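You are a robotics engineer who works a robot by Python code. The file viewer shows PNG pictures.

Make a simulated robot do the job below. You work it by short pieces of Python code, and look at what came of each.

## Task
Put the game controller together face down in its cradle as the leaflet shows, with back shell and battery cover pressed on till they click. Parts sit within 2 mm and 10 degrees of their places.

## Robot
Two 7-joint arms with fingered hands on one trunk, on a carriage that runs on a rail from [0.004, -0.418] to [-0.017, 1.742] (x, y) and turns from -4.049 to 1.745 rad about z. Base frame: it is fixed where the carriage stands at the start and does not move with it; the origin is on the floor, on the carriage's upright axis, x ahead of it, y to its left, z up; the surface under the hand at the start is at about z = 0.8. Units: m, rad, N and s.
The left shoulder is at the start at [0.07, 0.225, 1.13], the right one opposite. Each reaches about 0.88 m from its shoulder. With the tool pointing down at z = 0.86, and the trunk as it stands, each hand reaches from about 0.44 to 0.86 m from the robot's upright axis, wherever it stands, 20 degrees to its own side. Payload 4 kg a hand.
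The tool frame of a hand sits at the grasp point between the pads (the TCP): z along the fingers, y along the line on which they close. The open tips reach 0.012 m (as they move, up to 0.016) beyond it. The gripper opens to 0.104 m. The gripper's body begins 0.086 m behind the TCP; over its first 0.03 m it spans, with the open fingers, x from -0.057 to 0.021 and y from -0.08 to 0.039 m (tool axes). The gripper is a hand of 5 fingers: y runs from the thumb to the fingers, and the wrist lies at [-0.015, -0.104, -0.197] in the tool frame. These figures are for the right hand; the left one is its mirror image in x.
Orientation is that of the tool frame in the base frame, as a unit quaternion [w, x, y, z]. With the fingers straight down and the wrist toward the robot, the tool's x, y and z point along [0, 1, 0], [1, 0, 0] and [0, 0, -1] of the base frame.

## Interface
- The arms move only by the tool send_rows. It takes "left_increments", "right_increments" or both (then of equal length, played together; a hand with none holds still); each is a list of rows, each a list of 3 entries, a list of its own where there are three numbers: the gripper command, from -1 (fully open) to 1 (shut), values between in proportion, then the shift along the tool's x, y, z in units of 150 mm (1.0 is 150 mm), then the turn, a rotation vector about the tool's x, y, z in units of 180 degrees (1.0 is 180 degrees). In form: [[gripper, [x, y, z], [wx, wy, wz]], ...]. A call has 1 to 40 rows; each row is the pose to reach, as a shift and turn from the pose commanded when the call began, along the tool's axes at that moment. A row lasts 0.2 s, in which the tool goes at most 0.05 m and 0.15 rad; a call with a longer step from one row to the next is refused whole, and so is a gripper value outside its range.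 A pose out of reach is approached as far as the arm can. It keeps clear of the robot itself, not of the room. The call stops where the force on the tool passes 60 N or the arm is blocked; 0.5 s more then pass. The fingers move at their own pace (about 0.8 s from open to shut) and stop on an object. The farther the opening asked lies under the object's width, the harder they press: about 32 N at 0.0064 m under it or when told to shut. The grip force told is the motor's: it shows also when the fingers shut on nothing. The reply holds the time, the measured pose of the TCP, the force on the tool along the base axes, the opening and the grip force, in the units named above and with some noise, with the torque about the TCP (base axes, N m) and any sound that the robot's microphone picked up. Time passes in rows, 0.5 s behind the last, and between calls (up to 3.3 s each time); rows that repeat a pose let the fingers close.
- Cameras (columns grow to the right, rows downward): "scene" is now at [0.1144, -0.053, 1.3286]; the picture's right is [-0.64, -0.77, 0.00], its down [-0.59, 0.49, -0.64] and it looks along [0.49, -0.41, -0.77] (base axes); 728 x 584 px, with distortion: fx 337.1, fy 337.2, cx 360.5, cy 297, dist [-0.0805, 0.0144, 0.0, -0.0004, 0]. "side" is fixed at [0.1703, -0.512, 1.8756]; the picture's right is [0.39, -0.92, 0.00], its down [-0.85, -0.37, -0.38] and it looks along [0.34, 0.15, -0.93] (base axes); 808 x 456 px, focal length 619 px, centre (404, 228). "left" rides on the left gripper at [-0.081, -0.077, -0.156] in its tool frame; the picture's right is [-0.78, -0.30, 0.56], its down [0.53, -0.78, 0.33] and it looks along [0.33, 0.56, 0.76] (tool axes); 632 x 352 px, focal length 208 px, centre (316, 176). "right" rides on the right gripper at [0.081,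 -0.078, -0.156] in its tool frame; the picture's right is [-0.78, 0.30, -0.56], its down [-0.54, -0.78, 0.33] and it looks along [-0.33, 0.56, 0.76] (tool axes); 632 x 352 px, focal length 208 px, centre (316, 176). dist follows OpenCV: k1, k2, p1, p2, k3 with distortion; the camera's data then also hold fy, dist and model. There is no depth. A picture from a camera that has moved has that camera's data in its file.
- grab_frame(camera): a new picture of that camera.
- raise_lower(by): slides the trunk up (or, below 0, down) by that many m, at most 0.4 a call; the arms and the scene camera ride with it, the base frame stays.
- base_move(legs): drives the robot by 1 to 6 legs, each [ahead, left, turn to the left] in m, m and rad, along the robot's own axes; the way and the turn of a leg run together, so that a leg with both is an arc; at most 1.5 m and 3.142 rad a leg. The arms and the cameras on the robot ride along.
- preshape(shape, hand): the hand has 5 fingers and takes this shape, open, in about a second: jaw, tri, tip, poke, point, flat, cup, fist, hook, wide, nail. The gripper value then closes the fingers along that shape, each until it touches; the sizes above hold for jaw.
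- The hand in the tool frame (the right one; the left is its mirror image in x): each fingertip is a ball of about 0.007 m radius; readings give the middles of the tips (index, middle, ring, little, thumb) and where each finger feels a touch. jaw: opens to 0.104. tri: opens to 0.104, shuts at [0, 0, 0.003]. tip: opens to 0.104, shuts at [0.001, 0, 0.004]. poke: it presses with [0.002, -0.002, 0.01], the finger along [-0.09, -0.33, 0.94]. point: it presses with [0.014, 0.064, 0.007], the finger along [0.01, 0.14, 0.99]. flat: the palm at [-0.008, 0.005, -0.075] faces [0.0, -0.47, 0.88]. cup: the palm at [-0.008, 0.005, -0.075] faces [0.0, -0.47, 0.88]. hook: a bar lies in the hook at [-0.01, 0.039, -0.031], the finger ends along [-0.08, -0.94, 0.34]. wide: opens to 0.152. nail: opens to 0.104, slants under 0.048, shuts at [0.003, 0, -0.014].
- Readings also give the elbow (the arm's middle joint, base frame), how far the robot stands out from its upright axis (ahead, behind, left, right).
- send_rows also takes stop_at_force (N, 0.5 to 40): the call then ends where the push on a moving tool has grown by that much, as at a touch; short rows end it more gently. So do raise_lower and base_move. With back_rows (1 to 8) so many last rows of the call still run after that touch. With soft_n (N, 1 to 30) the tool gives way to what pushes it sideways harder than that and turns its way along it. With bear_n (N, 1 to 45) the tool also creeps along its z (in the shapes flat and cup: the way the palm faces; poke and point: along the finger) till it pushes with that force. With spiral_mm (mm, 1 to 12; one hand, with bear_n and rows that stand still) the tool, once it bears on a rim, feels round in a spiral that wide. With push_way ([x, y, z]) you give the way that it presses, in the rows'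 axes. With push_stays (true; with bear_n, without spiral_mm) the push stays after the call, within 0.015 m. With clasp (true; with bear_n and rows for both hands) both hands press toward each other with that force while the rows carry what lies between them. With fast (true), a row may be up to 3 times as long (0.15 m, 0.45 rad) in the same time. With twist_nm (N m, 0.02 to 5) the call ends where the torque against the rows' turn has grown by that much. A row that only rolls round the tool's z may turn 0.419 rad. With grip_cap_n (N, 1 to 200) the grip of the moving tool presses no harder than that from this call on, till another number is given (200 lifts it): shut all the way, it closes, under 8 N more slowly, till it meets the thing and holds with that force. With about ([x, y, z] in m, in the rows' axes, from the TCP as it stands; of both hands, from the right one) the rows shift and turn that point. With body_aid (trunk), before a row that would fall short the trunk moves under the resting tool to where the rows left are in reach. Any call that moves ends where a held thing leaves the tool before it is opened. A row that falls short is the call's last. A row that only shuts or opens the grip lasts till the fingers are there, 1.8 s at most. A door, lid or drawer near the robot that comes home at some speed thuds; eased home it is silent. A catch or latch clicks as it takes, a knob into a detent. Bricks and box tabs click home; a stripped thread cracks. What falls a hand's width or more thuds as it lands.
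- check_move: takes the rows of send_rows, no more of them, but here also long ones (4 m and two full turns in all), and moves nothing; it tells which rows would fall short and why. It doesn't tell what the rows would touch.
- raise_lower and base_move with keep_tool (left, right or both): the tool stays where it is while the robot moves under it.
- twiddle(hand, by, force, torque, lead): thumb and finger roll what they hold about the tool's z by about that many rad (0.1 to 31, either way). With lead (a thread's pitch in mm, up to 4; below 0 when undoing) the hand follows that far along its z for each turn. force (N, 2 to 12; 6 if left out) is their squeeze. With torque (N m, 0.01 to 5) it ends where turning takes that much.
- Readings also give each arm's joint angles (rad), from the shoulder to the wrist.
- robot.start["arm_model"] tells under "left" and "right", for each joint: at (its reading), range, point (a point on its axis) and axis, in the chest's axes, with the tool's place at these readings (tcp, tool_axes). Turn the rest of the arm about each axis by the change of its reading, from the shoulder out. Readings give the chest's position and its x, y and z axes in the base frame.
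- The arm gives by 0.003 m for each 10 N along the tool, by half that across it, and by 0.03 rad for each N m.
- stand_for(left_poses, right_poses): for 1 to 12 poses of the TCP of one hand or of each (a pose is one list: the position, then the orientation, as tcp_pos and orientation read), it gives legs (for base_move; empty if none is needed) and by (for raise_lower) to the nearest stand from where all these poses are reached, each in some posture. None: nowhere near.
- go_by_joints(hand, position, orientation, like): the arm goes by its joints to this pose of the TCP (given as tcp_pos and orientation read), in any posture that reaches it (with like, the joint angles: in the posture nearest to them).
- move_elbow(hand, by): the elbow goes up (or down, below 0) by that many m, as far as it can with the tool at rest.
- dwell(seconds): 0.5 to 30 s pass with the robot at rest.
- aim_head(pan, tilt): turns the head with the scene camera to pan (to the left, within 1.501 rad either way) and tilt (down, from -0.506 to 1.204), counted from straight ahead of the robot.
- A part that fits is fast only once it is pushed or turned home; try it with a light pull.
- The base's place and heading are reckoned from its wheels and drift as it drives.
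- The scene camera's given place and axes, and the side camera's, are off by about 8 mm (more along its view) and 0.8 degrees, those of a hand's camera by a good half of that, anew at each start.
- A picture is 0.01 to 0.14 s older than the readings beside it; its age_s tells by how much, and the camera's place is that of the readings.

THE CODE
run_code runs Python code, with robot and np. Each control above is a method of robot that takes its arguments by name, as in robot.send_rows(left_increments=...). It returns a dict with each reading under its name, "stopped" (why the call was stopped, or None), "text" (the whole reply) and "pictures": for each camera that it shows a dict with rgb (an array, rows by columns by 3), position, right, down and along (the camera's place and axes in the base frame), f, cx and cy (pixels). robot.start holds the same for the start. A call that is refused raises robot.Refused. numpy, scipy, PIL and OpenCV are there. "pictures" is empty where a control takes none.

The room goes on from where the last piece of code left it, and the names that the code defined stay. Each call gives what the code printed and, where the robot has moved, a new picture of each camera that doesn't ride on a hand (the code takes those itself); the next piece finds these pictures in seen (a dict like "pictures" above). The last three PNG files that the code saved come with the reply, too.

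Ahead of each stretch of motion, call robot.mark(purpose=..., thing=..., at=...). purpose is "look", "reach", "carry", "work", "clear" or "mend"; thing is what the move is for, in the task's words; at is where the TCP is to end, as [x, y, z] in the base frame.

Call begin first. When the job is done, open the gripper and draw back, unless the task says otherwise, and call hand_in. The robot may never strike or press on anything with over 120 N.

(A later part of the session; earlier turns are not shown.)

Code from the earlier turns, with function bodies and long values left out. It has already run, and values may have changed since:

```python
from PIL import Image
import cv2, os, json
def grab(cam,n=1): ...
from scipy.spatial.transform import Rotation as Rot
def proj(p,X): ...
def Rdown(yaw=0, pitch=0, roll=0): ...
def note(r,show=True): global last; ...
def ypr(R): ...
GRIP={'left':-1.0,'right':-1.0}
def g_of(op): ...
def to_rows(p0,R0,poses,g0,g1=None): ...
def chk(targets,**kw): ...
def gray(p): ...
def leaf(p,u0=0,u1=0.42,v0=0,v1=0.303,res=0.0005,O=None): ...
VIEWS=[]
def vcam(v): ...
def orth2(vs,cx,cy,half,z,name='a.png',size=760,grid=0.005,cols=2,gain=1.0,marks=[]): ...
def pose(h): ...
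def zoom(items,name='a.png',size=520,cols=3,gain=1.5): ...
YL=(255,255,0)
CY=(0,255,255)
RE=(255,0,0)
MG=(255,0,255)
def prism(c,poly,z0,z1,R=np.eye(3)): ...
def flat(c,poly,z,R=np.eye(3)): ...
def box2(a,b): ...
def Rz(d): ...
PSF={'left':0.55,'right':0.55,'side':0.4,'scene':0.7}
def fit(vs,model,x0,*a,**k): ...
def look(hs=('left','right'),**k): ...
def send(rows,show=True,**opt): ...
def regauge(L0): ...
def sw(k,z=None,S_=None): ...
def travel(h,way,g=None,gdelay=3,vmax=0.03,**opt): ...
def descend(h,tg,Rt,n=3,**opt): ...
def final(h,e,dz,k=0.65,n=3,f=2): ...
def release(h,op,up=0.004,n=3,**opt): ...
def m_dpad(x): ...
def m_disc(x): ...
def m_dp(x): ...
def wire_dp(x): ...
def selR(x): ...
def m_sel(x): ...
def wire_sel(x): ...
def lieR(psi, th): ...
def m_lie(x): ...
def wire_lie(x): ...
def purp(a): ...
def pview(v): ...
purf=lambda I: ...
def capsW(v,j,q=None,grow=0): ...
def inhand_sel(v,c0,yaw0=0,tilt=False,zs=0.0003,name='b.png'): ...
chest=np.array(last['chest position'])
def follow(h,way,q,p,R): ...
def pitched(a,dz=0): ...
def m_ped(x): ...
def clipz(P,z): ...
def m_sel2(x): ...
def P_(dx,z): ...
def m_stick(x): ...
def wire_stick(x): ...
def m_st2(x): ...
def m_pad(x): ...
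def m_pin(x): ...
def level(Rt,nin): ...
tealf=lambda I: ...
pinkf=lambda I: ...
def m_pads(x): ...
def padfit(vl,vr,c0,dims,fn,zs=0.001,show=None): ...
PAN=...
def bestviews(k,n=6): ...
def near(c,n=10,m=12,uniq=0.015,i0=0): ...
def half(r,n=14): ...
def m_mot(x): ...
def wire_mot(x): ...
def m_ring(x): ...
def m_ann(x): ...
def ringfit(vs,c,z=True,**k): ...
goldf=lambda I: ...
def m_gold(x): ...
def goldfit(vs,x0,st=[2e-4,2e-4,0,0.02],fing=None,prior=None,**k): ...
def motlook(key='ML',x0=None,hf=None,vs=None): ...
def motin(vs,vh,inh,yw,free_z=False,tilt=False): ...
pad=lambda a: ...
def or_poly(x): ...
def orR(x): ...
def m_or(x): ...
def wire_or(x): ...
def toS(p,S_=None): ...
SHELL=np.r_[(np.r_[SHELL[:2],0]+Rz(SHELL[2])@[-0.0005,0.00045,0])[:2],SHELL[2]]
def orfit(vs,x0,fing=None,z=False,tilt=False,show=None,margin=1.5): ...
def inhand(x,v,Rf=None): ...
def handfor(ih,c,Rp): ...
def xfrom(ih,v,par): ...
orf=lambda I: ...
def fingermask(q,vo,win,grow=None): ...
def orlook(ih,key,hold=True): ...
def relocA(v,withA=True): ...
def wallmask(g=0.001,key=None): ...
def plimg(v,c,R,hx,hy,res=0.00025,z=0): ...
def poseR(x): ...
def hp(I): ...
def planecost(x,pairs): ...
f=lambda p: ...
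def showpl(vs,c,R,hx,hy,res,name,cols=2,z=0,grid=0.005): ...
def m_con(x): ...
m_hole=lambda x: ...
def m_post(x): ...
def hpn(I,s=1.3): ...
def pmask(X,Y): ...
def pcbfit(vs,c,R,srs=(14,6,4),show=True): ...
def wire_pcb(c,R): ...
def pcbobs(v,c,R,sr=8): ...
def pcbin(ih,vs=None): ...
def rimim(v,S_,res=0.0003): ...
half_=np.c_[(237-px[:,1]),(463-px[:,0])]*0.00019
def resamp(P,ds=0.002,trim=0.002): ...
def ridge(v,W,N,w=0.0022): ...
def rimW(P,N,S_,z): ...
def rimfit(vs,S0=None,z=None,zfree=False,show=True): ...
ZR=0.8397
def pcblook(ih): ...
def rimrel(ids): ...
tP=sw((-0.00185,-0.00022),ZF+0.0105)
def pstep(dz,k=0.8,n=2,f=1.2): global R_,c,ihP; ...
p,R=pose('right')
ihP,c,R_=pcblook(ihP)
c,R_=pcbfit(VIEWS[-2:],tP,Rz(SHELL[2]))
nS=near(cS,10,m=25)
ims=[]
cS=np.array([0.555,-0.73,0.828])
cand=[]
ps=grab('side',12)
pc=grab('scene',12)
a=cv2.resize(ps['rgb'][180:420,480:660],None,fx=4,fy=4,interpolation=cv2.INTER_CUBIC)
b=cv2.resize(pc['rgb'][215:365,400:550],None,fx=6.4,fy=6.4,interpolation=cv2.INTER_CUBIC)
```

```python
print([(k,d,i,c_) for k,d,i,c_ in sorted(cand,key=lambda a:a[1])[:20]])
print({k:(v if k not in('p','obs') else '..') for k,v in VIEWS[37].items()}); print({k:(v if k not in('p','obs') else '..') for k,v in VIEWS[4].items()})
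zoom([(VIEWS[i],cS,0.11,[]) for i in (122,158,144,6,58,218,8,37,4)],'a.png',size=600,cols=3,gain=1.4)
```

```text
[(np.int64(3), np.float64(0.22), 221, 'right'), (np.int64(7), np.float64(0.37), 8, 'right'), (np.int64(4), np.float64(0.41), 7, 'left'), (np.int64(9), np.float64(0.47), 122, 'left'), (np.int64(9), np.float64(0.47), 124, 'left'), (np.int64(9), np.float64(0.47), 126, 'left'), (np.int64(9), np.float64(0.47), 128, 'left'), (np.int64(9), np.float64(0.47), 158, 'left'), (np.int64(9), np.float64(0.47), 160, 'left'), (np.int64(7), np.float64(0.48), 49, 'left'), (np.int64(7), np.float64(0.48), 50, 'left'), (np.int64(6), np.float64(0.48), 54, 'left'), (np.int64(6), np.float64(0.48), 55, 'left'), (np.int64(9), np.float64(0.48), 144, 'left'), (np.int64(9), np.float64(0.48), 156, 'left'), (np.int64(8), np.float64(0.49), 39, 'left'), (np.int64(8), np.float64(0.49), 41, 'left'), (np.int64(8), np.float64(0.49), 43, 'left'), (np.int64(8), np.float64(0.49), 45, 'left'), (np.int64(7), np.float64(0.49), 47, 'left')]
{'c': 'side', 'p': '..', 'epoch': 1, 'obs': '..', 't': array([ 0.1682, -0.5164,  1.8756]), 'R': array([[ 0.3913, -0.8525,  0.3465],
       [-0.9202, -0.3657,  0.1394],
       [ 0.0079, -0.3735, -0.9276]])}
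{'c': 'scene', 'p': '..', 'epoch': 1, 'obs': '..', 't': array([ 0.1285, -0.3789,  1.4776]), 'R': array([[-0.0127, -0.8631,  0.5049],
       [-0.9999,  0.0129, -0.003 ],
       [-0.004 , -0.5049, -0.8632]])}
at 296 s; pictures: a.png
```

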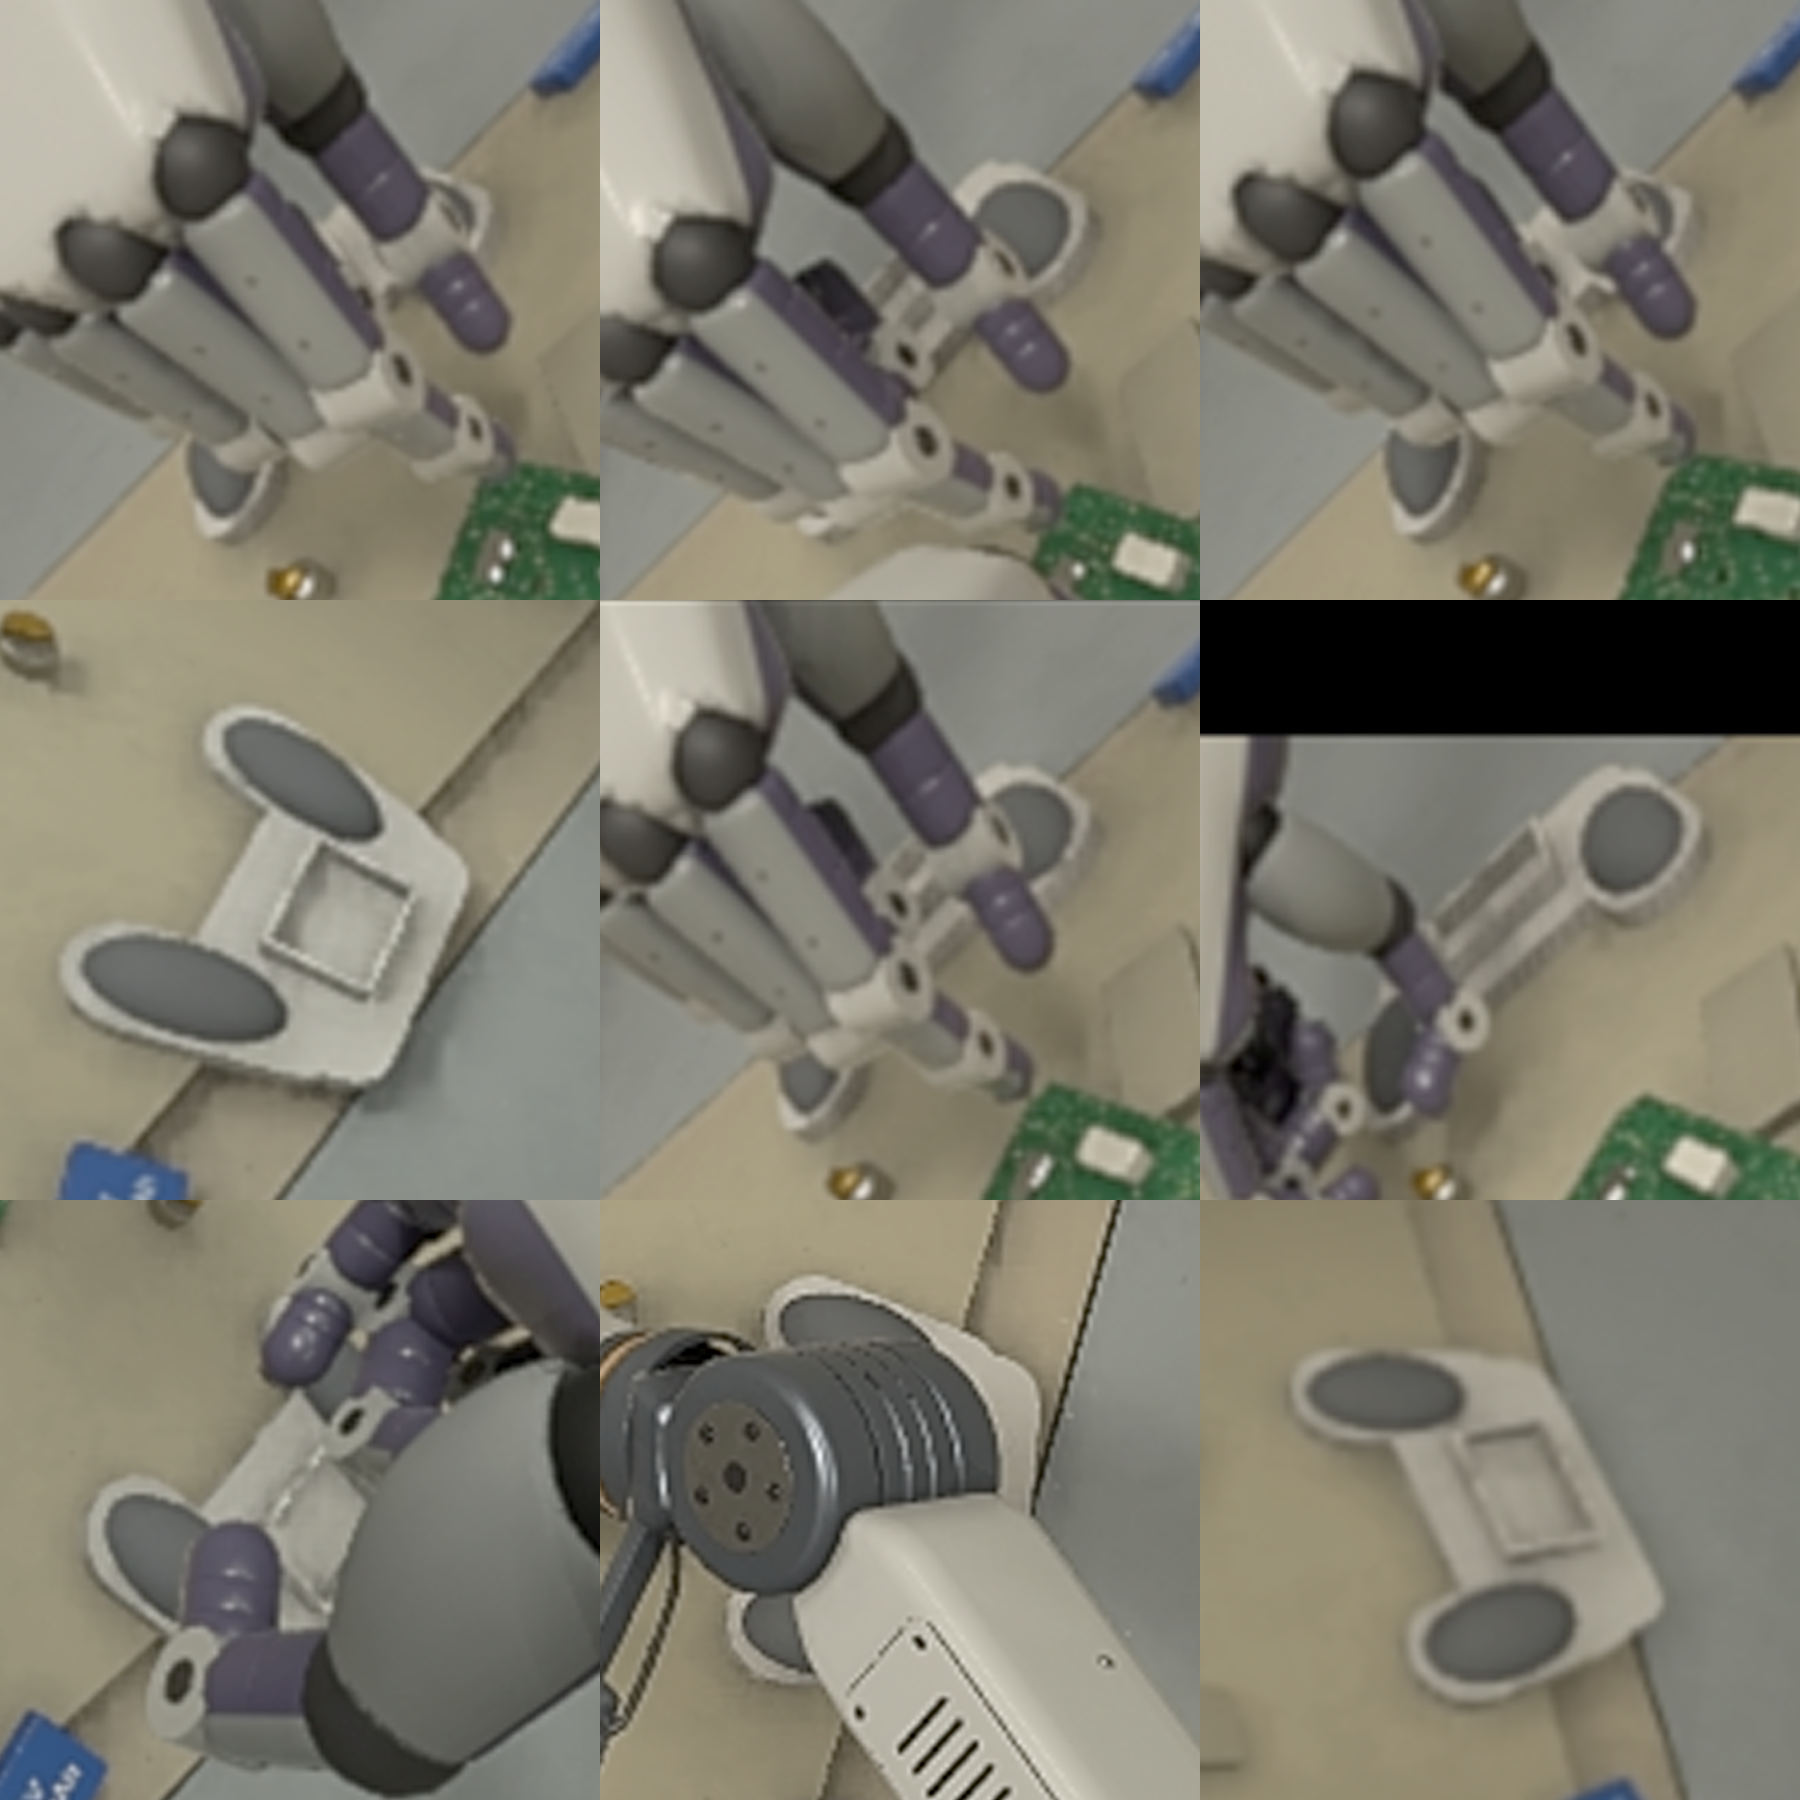

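```python
vS=dict(VIEWS[37]); vS['p']=ps; gray(ps); vS['obs']={}
vC=dict(VIEWS[4]); vC['p']=pc; gray(pc); vC['obs']={}
print(PSF.keys(), pc['position'], VIEWS[4]['p']['position'], chest if 'chest' in globals() else None)
def offs(P,d):
    # offset an open polyline outward
    T=np.diff(P,axis=0); T/=np.linalg.norm(T,axis=1)[:,None]; N=np.c_[-T[:,1],T[:,0]]; Nv=np.vstack([N[:1],(N[:-1]+N[1:])/(1+(N[:-1]*N[1:]).sum(1))[:,None],N[-1:]]); return P+d*Nv
hh=np.vstack([half_,[[0.033,0.0]]]); hh[:,1]+=0.0; 
# refine the half outline with the ridge offsets
Pm,Nm=resamp(half_); o_=np.nanmedian([ridge(VIEWS[i],*rimW(Pm,Nm,rimrel([243,242,229,228]),ZR)) for i in (243,241,237,235)],axis=0); print(np.nanmean(o_)*1000,np.nanstd(o_)*1000)
OUT=offs(hh,0.00125); print((OUT*1000).round(1).tolist())
def full(Hf): return np.vstack([Hf,(Hf*[1,-1])[-2:0:-1]])
OUTF=full(OUT)
def bR(x): return Rot.from_rotvec([x[4],x[5],0]).as_matrix()@Rz(np.degrees(x[3]))
cl=lambda a:np.vstack([a,a[:1]])
def ell(a,b,yaw,n=28):
    t=np.linspace(0,2*np.pi,n,endpoint=False); return np.c_[a*np.cos(t),b*np.sin(t)]@Rz(yaw)[:2,:2].T
def wire_back(x,H=0.010):
    c=x[:3]; R=bR(x); return [(cl(flat(c,OUTF,0,R)),CY),(cl(flat(c,OUTF,-H,R)),MG)]
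xS=np.array([0.5615,-0.742,0.821,np.radians(-73),0,0])
zoom([(v,cS,0.11,wire_back(xS)) for v in (VIEWS[6],VIEWS[8],VIEWS[218],vS,vC,VIEWS[221])],'a.png',size=620,cols=3,gain=1.4)
for yw in (-76,-66,-56,-46):
    for pit,rol in ((0,0),(0,15),(0,-15)):
        q=np.array(last['right_joint angles']); p,R=pose('right'); o=follow('right',[(np.array([0.555,-0.735,0.86]),Rdown(yw,pit,rol)),(np.array([0.555,-0.735,0.823]),Rdown(yw,pit,rol))],q,p,R); print(yw,pit,rol,o[0].round(2),round(o[1],4),o[3].round(2))
```

```text
dict_keys(['left', 'right', 'side', 'scene']) [ 0.1257 -0.3804  1.4856] [ 0.1257 -0.3803  1.4849] [ 0.004  -0.379   1.2986]
-0.13733766233764969 0.43892621663154774
[[-40.2, 0.0], [-40.2, 35.0], [-57.0, 37.0], [-64.5, 40.8], [-69.4, 47.1], [-71.2, 54.6], [-70.8, 62.6], [-67.5, 70.1], [-61.1, 76.1], [-53.0, 79.2], [-46.0, 79.2], [4.5, 69.2], [11.5, 66.6], [16.2, 62.5], [24.7, 60.6], [29.8, 56.9], [33.3, 51.4], [34.3, 46.3], [34.2, -0.0]]
-76 0 0 [ 0.31  0.05  0.04  1.44 -0.58 -1.55  1.23] 0.0 [1.46 0.45 2.52 1.07 2.28 0.46 1.77]
-76 0 15 [ 0.16  0.15 -0.02  1.6  -0.43 -1.39  1.44] 0.0 [1.31 0.56 2.54 0.92 2.43 0.62 1.56]
-76 0 -15 [ 1.05  0.62 -1.56  1.21  0.77 -1.64  1.98] 0.0 [1.92 1.02 1.   1.17 2.09 0.36 1.02]
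-66 0 0 [ 0.36  0.49 -0.49  1.5  -0.05 -1.59  1.52] 0.0 [1.51 0.89 2.08 1.01 2.81 0.41 1.49]
-66 0 15 [ 0.13  0.28 -0.1   1.64 -0.26 -1.32  1.38] 0.0 [1.28 0.68 2.47 0.88 2.6  0.69 1.62]
-66 0 -15 [ 0.99  0.66 -1.49  1.3   0.64 -1.61  1.86] 0.0 [1.98 1.07 1.07 1.21 2.22 0.39 1.14]
-56 0 0 [ 0.45  0.68 -0.74  1.56  0.15 -1.48  1.58] 0.0 [1.6  1.09 1.82 0.96 2.72 0.53 1.42]
-56 0 15 [ 0.12  0.48 -0.25  1.66 -0.06 -1.24  1.4 ] 0.0 [1.27 0.89 2.32 0.85 2.8  0.77 1.6 ]
-56 0 -15 [ 0.91  0.71 -1.4   1.39  0.51 -1.57  1.72] 0.0 [2.06 1.11 1.17 1.13 2.35 0.44 1.29]
-46 0 0 [ 0.45  0.76 -0.8   1.59  0.2  -1.35  1.49] 0.0 [1.6  1.16 1.76 0.92 2.66 0.66 1.51]
-46 0 15 [ 0.15  0.66 -0.39  1.67  0.11 -1.11  1.39] 0.0 [1.3  1.07 2.18 0.85 2.75 0.89 1.61]
-46 0 -15 [ 0.81  0.74 -1.29  1.46  0.39 -1.51  1.56] 0.0 [1.97 1.15 1.28 1.05 2.47 0.5  1.45]
at 296 s; pictures: a.png
```

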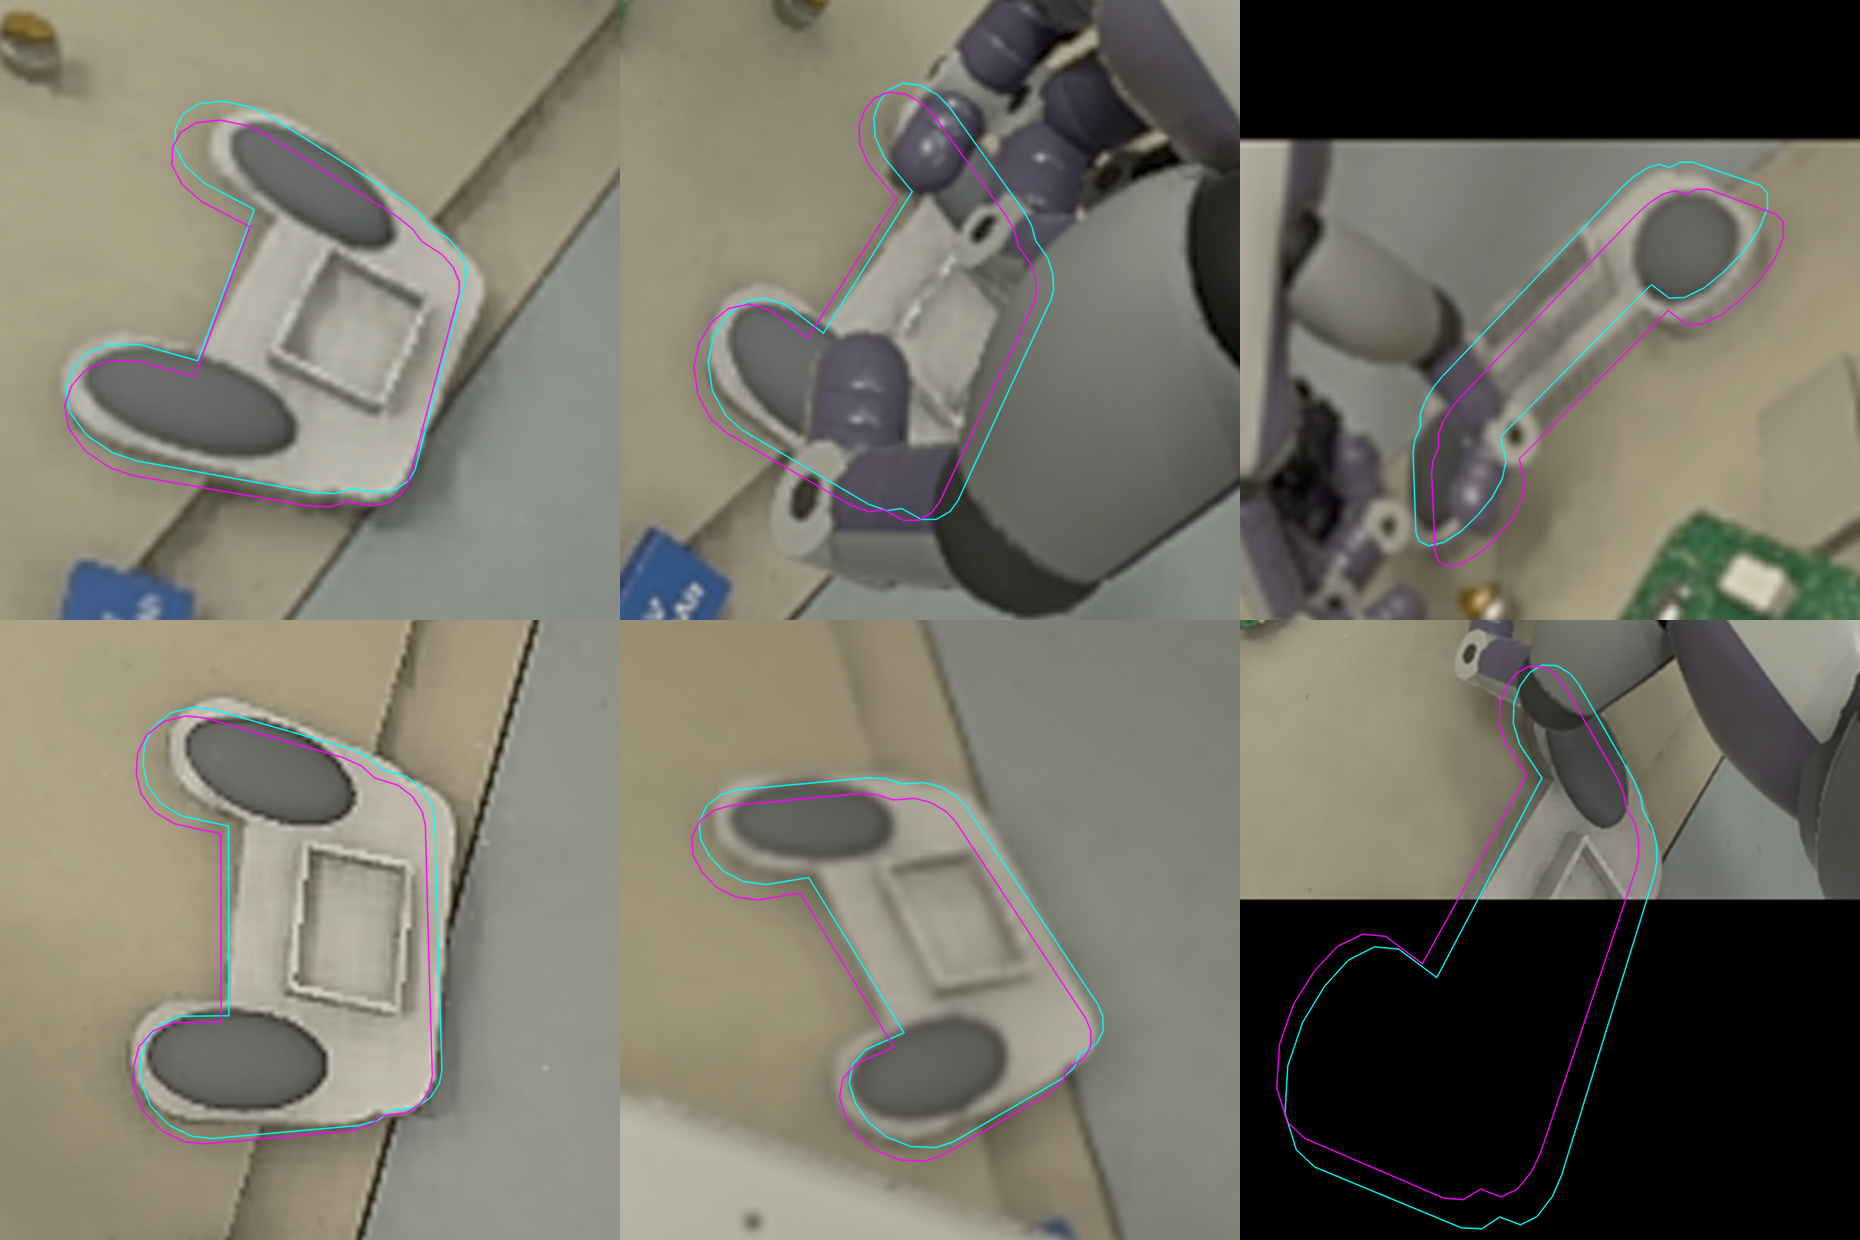

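```python
def m_back(x):
    c=x[:3]; R=bR(x); H,fx,fa,fb,fh,ft,ex,ey,ea,eb,eyw,ez,gr=x[6:19]
    O_=full(offs(hh,0.00125+gr)); cf=c+R@[fx,0,0]
    L=[(flat(c,O_,-H,R),),(flat(c,O_,-H*0.66,R),),(flat(c,O_,-H*0.33,R),),(flat(c,O_,0,R),)]
    L+=[np.vstack([flat(c+R@[ex,s*ey,0],ell(ea,eb,s*eyw),0,R),flat(c+R@[ex,s*ey,0],ell(ea*0.7,eb*0.7,s*eyw),ez*0.71,R)]) for s in (1,-1)]
    L+=[prism(cf,box2(fa,fb),0,fh,R),flat(cf,box2(fa,fb),fh,R),flat(cf,box2(fa-2*ft,fb-2*ft),fh,R),[flat(cf,box2(fa-2*ft,fb-2*ft),fh,R),flat(cf,box2(fa-2*ft,fb-2*ft),0,R)]]
    return L
def wire_back(x):
    L=m_back(x); return [(cl(L[3][0]),CY),(cl(L[0][0]),MG),(cl(L[7]),RE),(cl(L[8]),RE),(cl(L[4][:28]),YL),(cl(L[5][:28]),YL)]
xS=np.r_[0.5615,-0.746,0.820,np.radians(-76.5),0,0, 0.010,0.002,0.040,0.055,0.006,0.002,-0.033,0.054,0.032,0.0165,-12,0.004,0]
vsB=[VIEWS[6],vS,vC,VIEWS[218]]
stp=np.r_[[3e-4]*3,0.005,0.005,0.005,[3e-4]*4,3e-4,0,[3e-4]*4,0.5,3e-4,2e-4]
sh=[]
xS=fit(vsB[:3],m_back,xS,np.r_[stp[:2],0,stp[3],0,0,np.zeros(13)],iters=10,margin=4)
xS=fit(vsB,m_back,xS,stp,iters=16,margin=3,show=sh,prior=[.01,.01,.004,.1,.1,.1]+[.004]*10+[5,.003,.001])
print(np.degrees(xS[3:6]),(xS[6:]*1000).round(1))
zoom([(v,cS,0.10,wire_back(xS)) for v in (VIEWS[6],VIEWS[8],VIEWS[218],vS,vC,VIEWS[221])],'a.png',size=620,cols=3,gain=1.4)
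```

```text
fit [0.56128, -0.74466, 0.82, -1.3837, 0.0, 0.0, 0.01, 0.002, 0.04, 0.055, 0.006, 0.002, -0.033, 0.054, 0.032, 0.0165, -12.0, 0.004, 0.0] sd [0.02, 0.02, 0.0, 0.44, 0.0, 0.0, 0.0, 0.0, 0.0, 0.0, 0.0, 0.0, 0.0, 0.0, 0.0, 0.0, 0.0, 0.0, 0.0] rms [np.float64(6.9), np.float64(7.6), np.float64(6.6)]
fit [0.56267, -0.74484, 0.81837, -1.38889, 0.0029, 0.00015, 0.01485, 0.00248, 0.04081, 0.05572, 0.00449, 0.002, -0.03371, 0.05439, 0.03218, 0.01864, -11.58237, 0.01299, -0.00033] sd [0.03, 0.03, 0.05, 0.4, 0.82, 0.62, 0.15, 0.05, 0.07, 0.09, 0.11, 0.0, 0.04, 0.03, 0.04, 0.03, 93.96, 0.11, 0.02] rms [np.float64(6.4), np.float64(7.3), np.float64(5.8), np.float64(7.3)]
[-79.5775   0.1662   0.0086] [    14.8      2.5     40.8     55.7      4.5      2.     -33.7     54.4     32.2     18.6 -11582.4     13.      -0.3]
at 296 s; pictures: a.png
```

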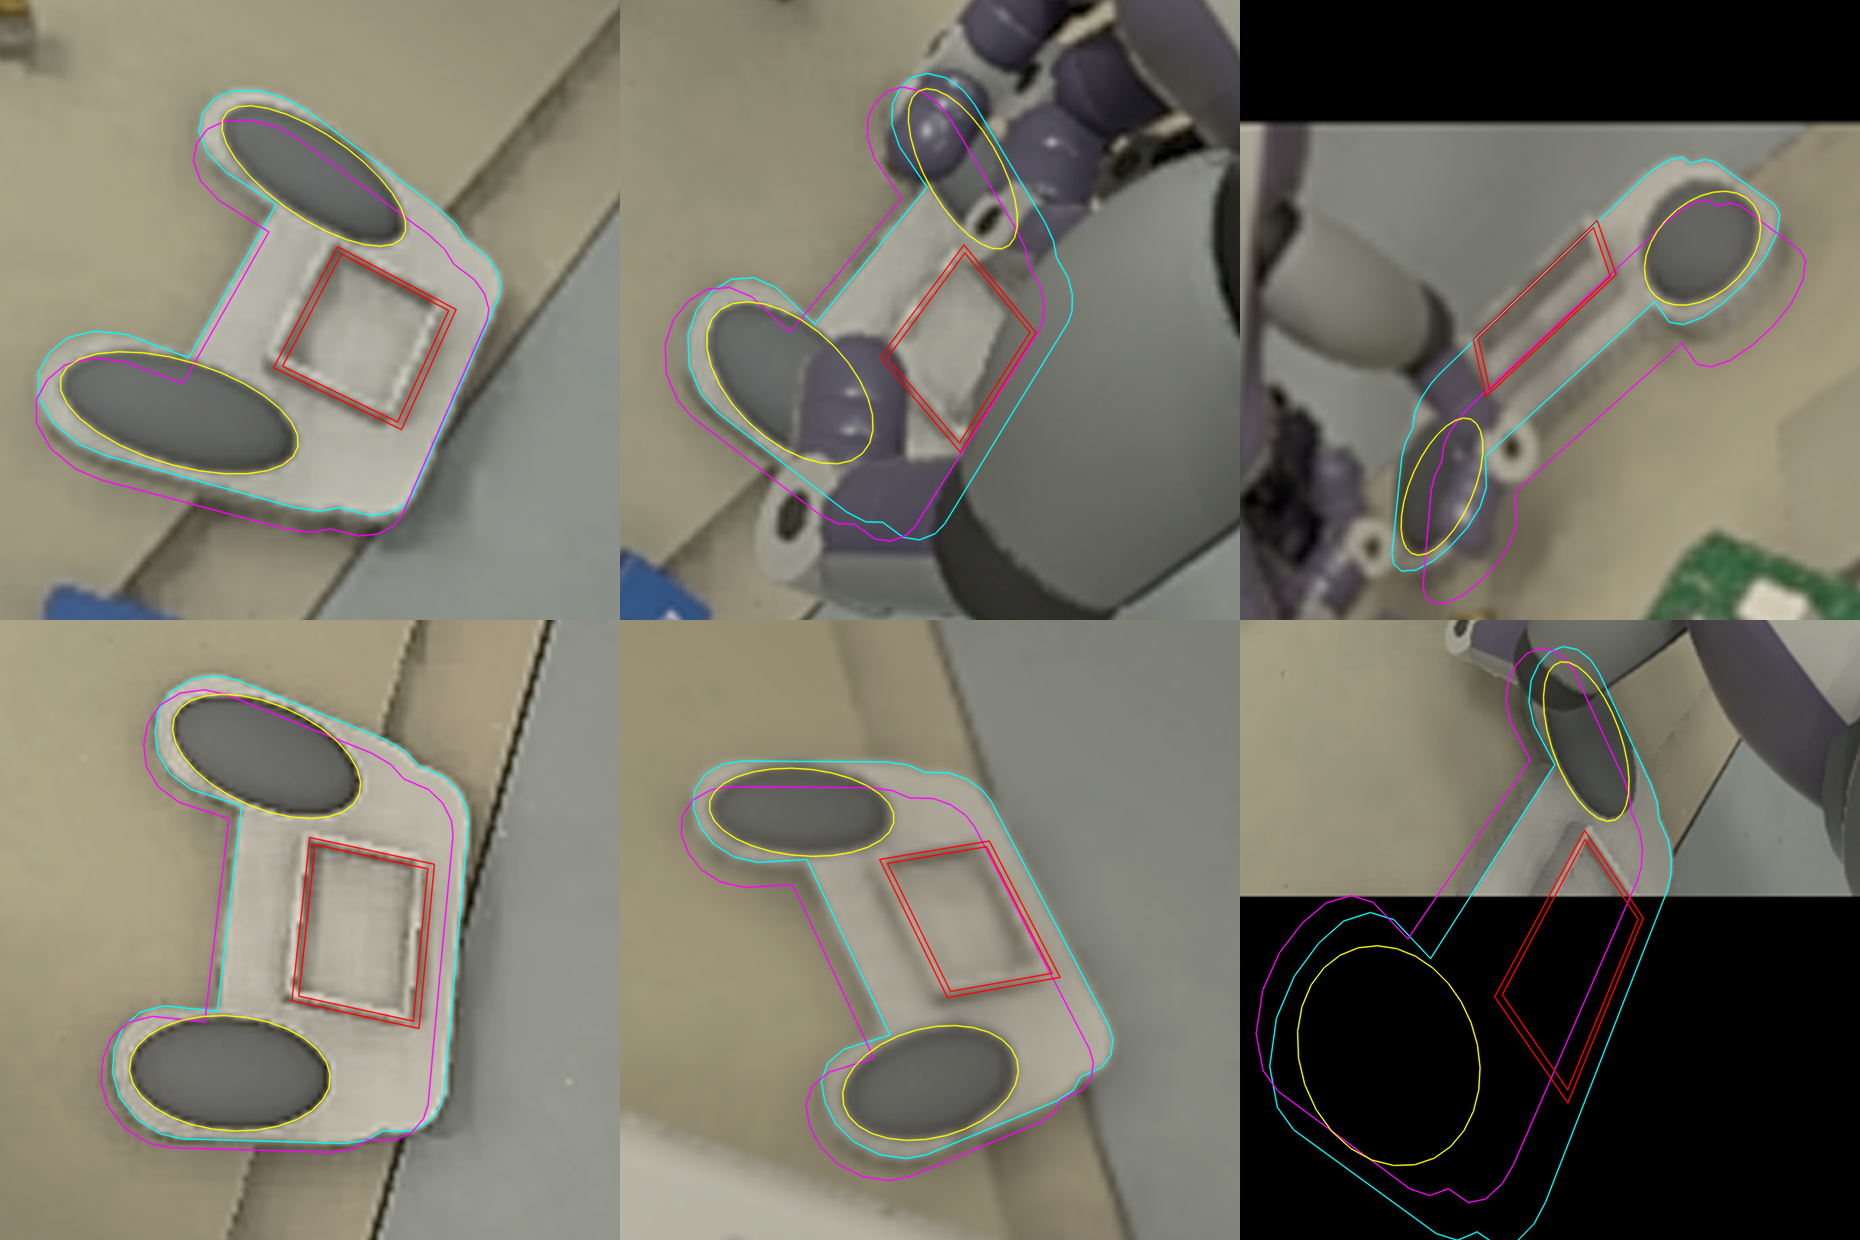

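```python
x0=xS.copy(); x0[6]=0.0084; x0[7]=-0.001; x0[10]=0.006; x0[17]=0.007; x0[18]=0
stp2=stp.copy(); stp2[6]=0; stp2[4:6]=0; x0[4:6]=0; stp2[18]=0
xS=fit([VIEWS[6],vS,vC,VIEWS[218],VIEWS[221]],m_back,x0,stp2,iters=14,margin=2,prior=[.01,.01,.004,.1,.1,.1]+[.004]*10+[5,.002,.001],fing=[VIEWS[221]])
print(np.degrees(xS[3:6]),(xS[6:]*1000).round(1))
zoom([(v,xS[:3],0.06,wire_back(xS)) for v in (VIEWS[6],VIEWS[8],VIEWS[218],vS,vC,VIEWS[221])],'a.png',size=620,cols=3,gain=1.2)
RinS=Rdown(2,-1,17.5).T; ihF=np.array([-0.0008,-0.0012,-0.0096])
LF=np.array([xS[7],0,xS[10]]); ihS=(ihF-RinS@LF,RinS)
tg,RG=handfor(ihS,xS[:3],bR(xS)); print(tg,ypr(RG))
p,R=pose('right')
wr=[(p+[0,0,0.026],Rdown(0,1,18)),(np.array([0.52,-0.58,0.875]),Rdown(-40,0,17.5)),(tg+[-0.002,0.01,0.045],Rz(4)@RG),(tg+[0,0,0.02],RG)]
chk({'right':wr+[(tg,RG)]})
q=np.array(last['right_joint angles']); print(follow('right',wr,q,p,R)[:4])
```

```text
fit [0.56292, -0.74474, 0.81813, -1.38748, 0.0, 0.0, 0.0084, -0.00162, 0.03918, 0.0553, 0.00823, 0.002, -0.03362, 0.05446, 0.03218, 0.01856, -11.29372, 0.01344, 0.0] sd [0.02, 0.02, 0.03, 0.33, 0.0, 0.0, 0.0, 0.03, 0.04, 0.04, 0.07, 0.0, 0.04, 0.02, 0.04, 0.03, 91.23, 0.09, 0.0] rms [np.float64(6.6), np.float64(7.3), np.float64(5.6), np.float64(6.3)]
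[-79.4968   0.       0.    ] [     8.4     -1.6     39.2     55.3      8.2      2.     -33.6     54.5     32.2     18.6 -11293.7     13.4      0. ]
[ 0.5665 -0.7437  0.8175] [-77.4968  -1.      17.5   ]
every row is in reach
right fingertips at the last pose, as now bent (base frame): [[0.567, -0.756, 0.831], [0.542, -0.743, 0.86], [0.525, -0.744, 0.862], [0.512, -0.746, 0.865], [0.561, -0.731, 0.832]]
(array([ 0.1814,  0.159 , -0.0146,  1.602 , -0.4392, -1.3771,  1.4677]), np.float64(5.969532285399081e-16), np.float64(0.5227336407066352), array([1.3333, 0.5604, 2.5511, 0.9113, 2.4231, 0.6301, 1.5342]))
at 296 s; pictures: scene, side, a.png
```

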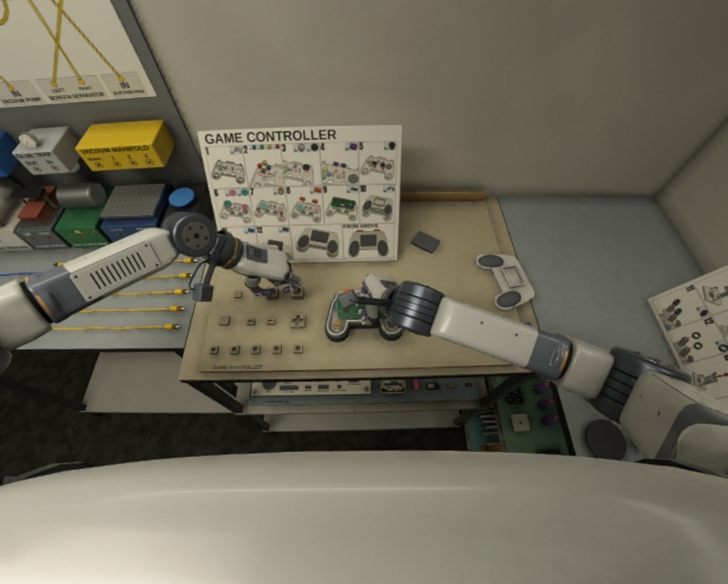

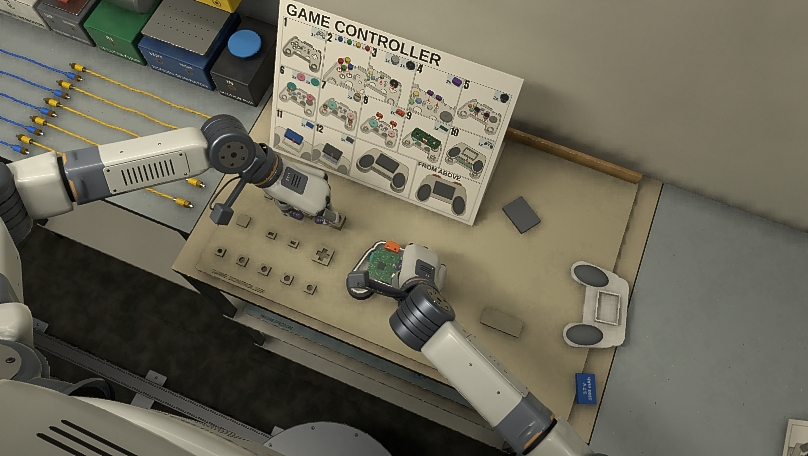

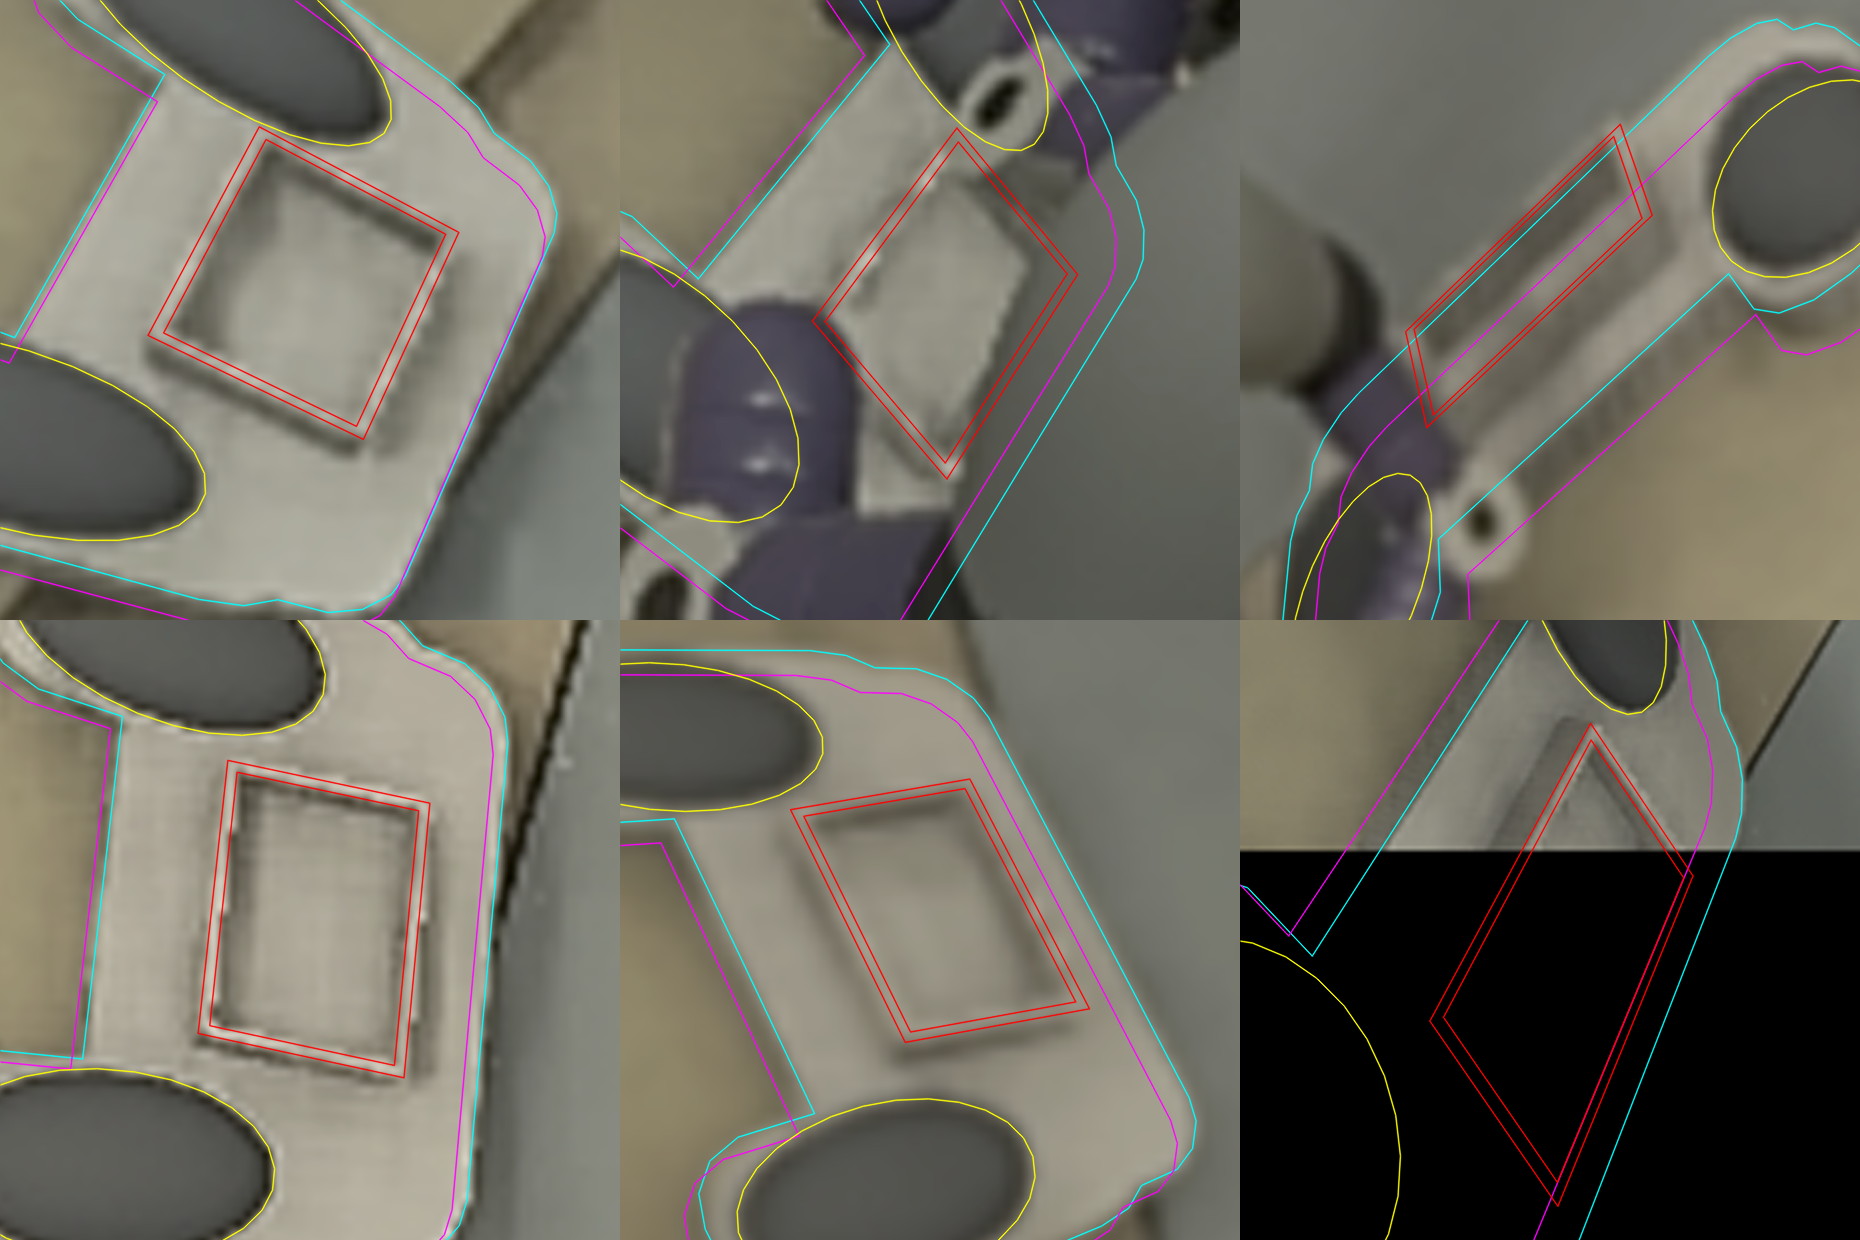

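```python
robot.mark(purpose='reach',thing='back shell',at=[float(a) for a in tg])
r=travel('right',wr,g=g_of(0.044),gdelay=3)
look(n=6); vr=VIEWS[-1]
q=vcam(vr); im=cv2.resize(q['rgb'],None,fx=2.6,fy=2.6,interpolation=cv2.INTER_CUBIC)
for P,col in wire_back(xS): cv2.polylines(im,[np.round(((proj(q,P)+.5)*2.6-.5)*16).astype(np.int32)],False,col,1,cv2.LINE_AA,4)
for k in vr['obs']: u=(np.array(vr['obs'][k])+.5)*2.6; cv2.circle(im,(int(u[0]),int(u[1])),4,(0,255,0),1)
Image.fromarray(im).save('a.png')
```

```text
t 299.1 stopped: None
  right [0.5653, -0.7438, 0.8364] F [0.0, -0.1, 0.0] T [0.0, -0.04, 0.01] open 0.0439 gf 0.1 tips [0.0011, 0.0285, -0.0139] [0.0015, -0.0294, -0.015]
left view 284 tool [ 0.4913 -0.2104  0.874 ] [-80.33  -0.33   0.07] n,res,sd 45 0.08 0.1 vs cmd [-1.2 -0.6 -1.1]
right view 285 tool [ 0.5671 -0.7449  0.837 ] [-77.31  -0.97  17.34] n,res,sd 1 0.01 0.86 vs cmd [ 0.1 -1.9 -1.6]
at 299 s; pictures: scene, side, a.png
```

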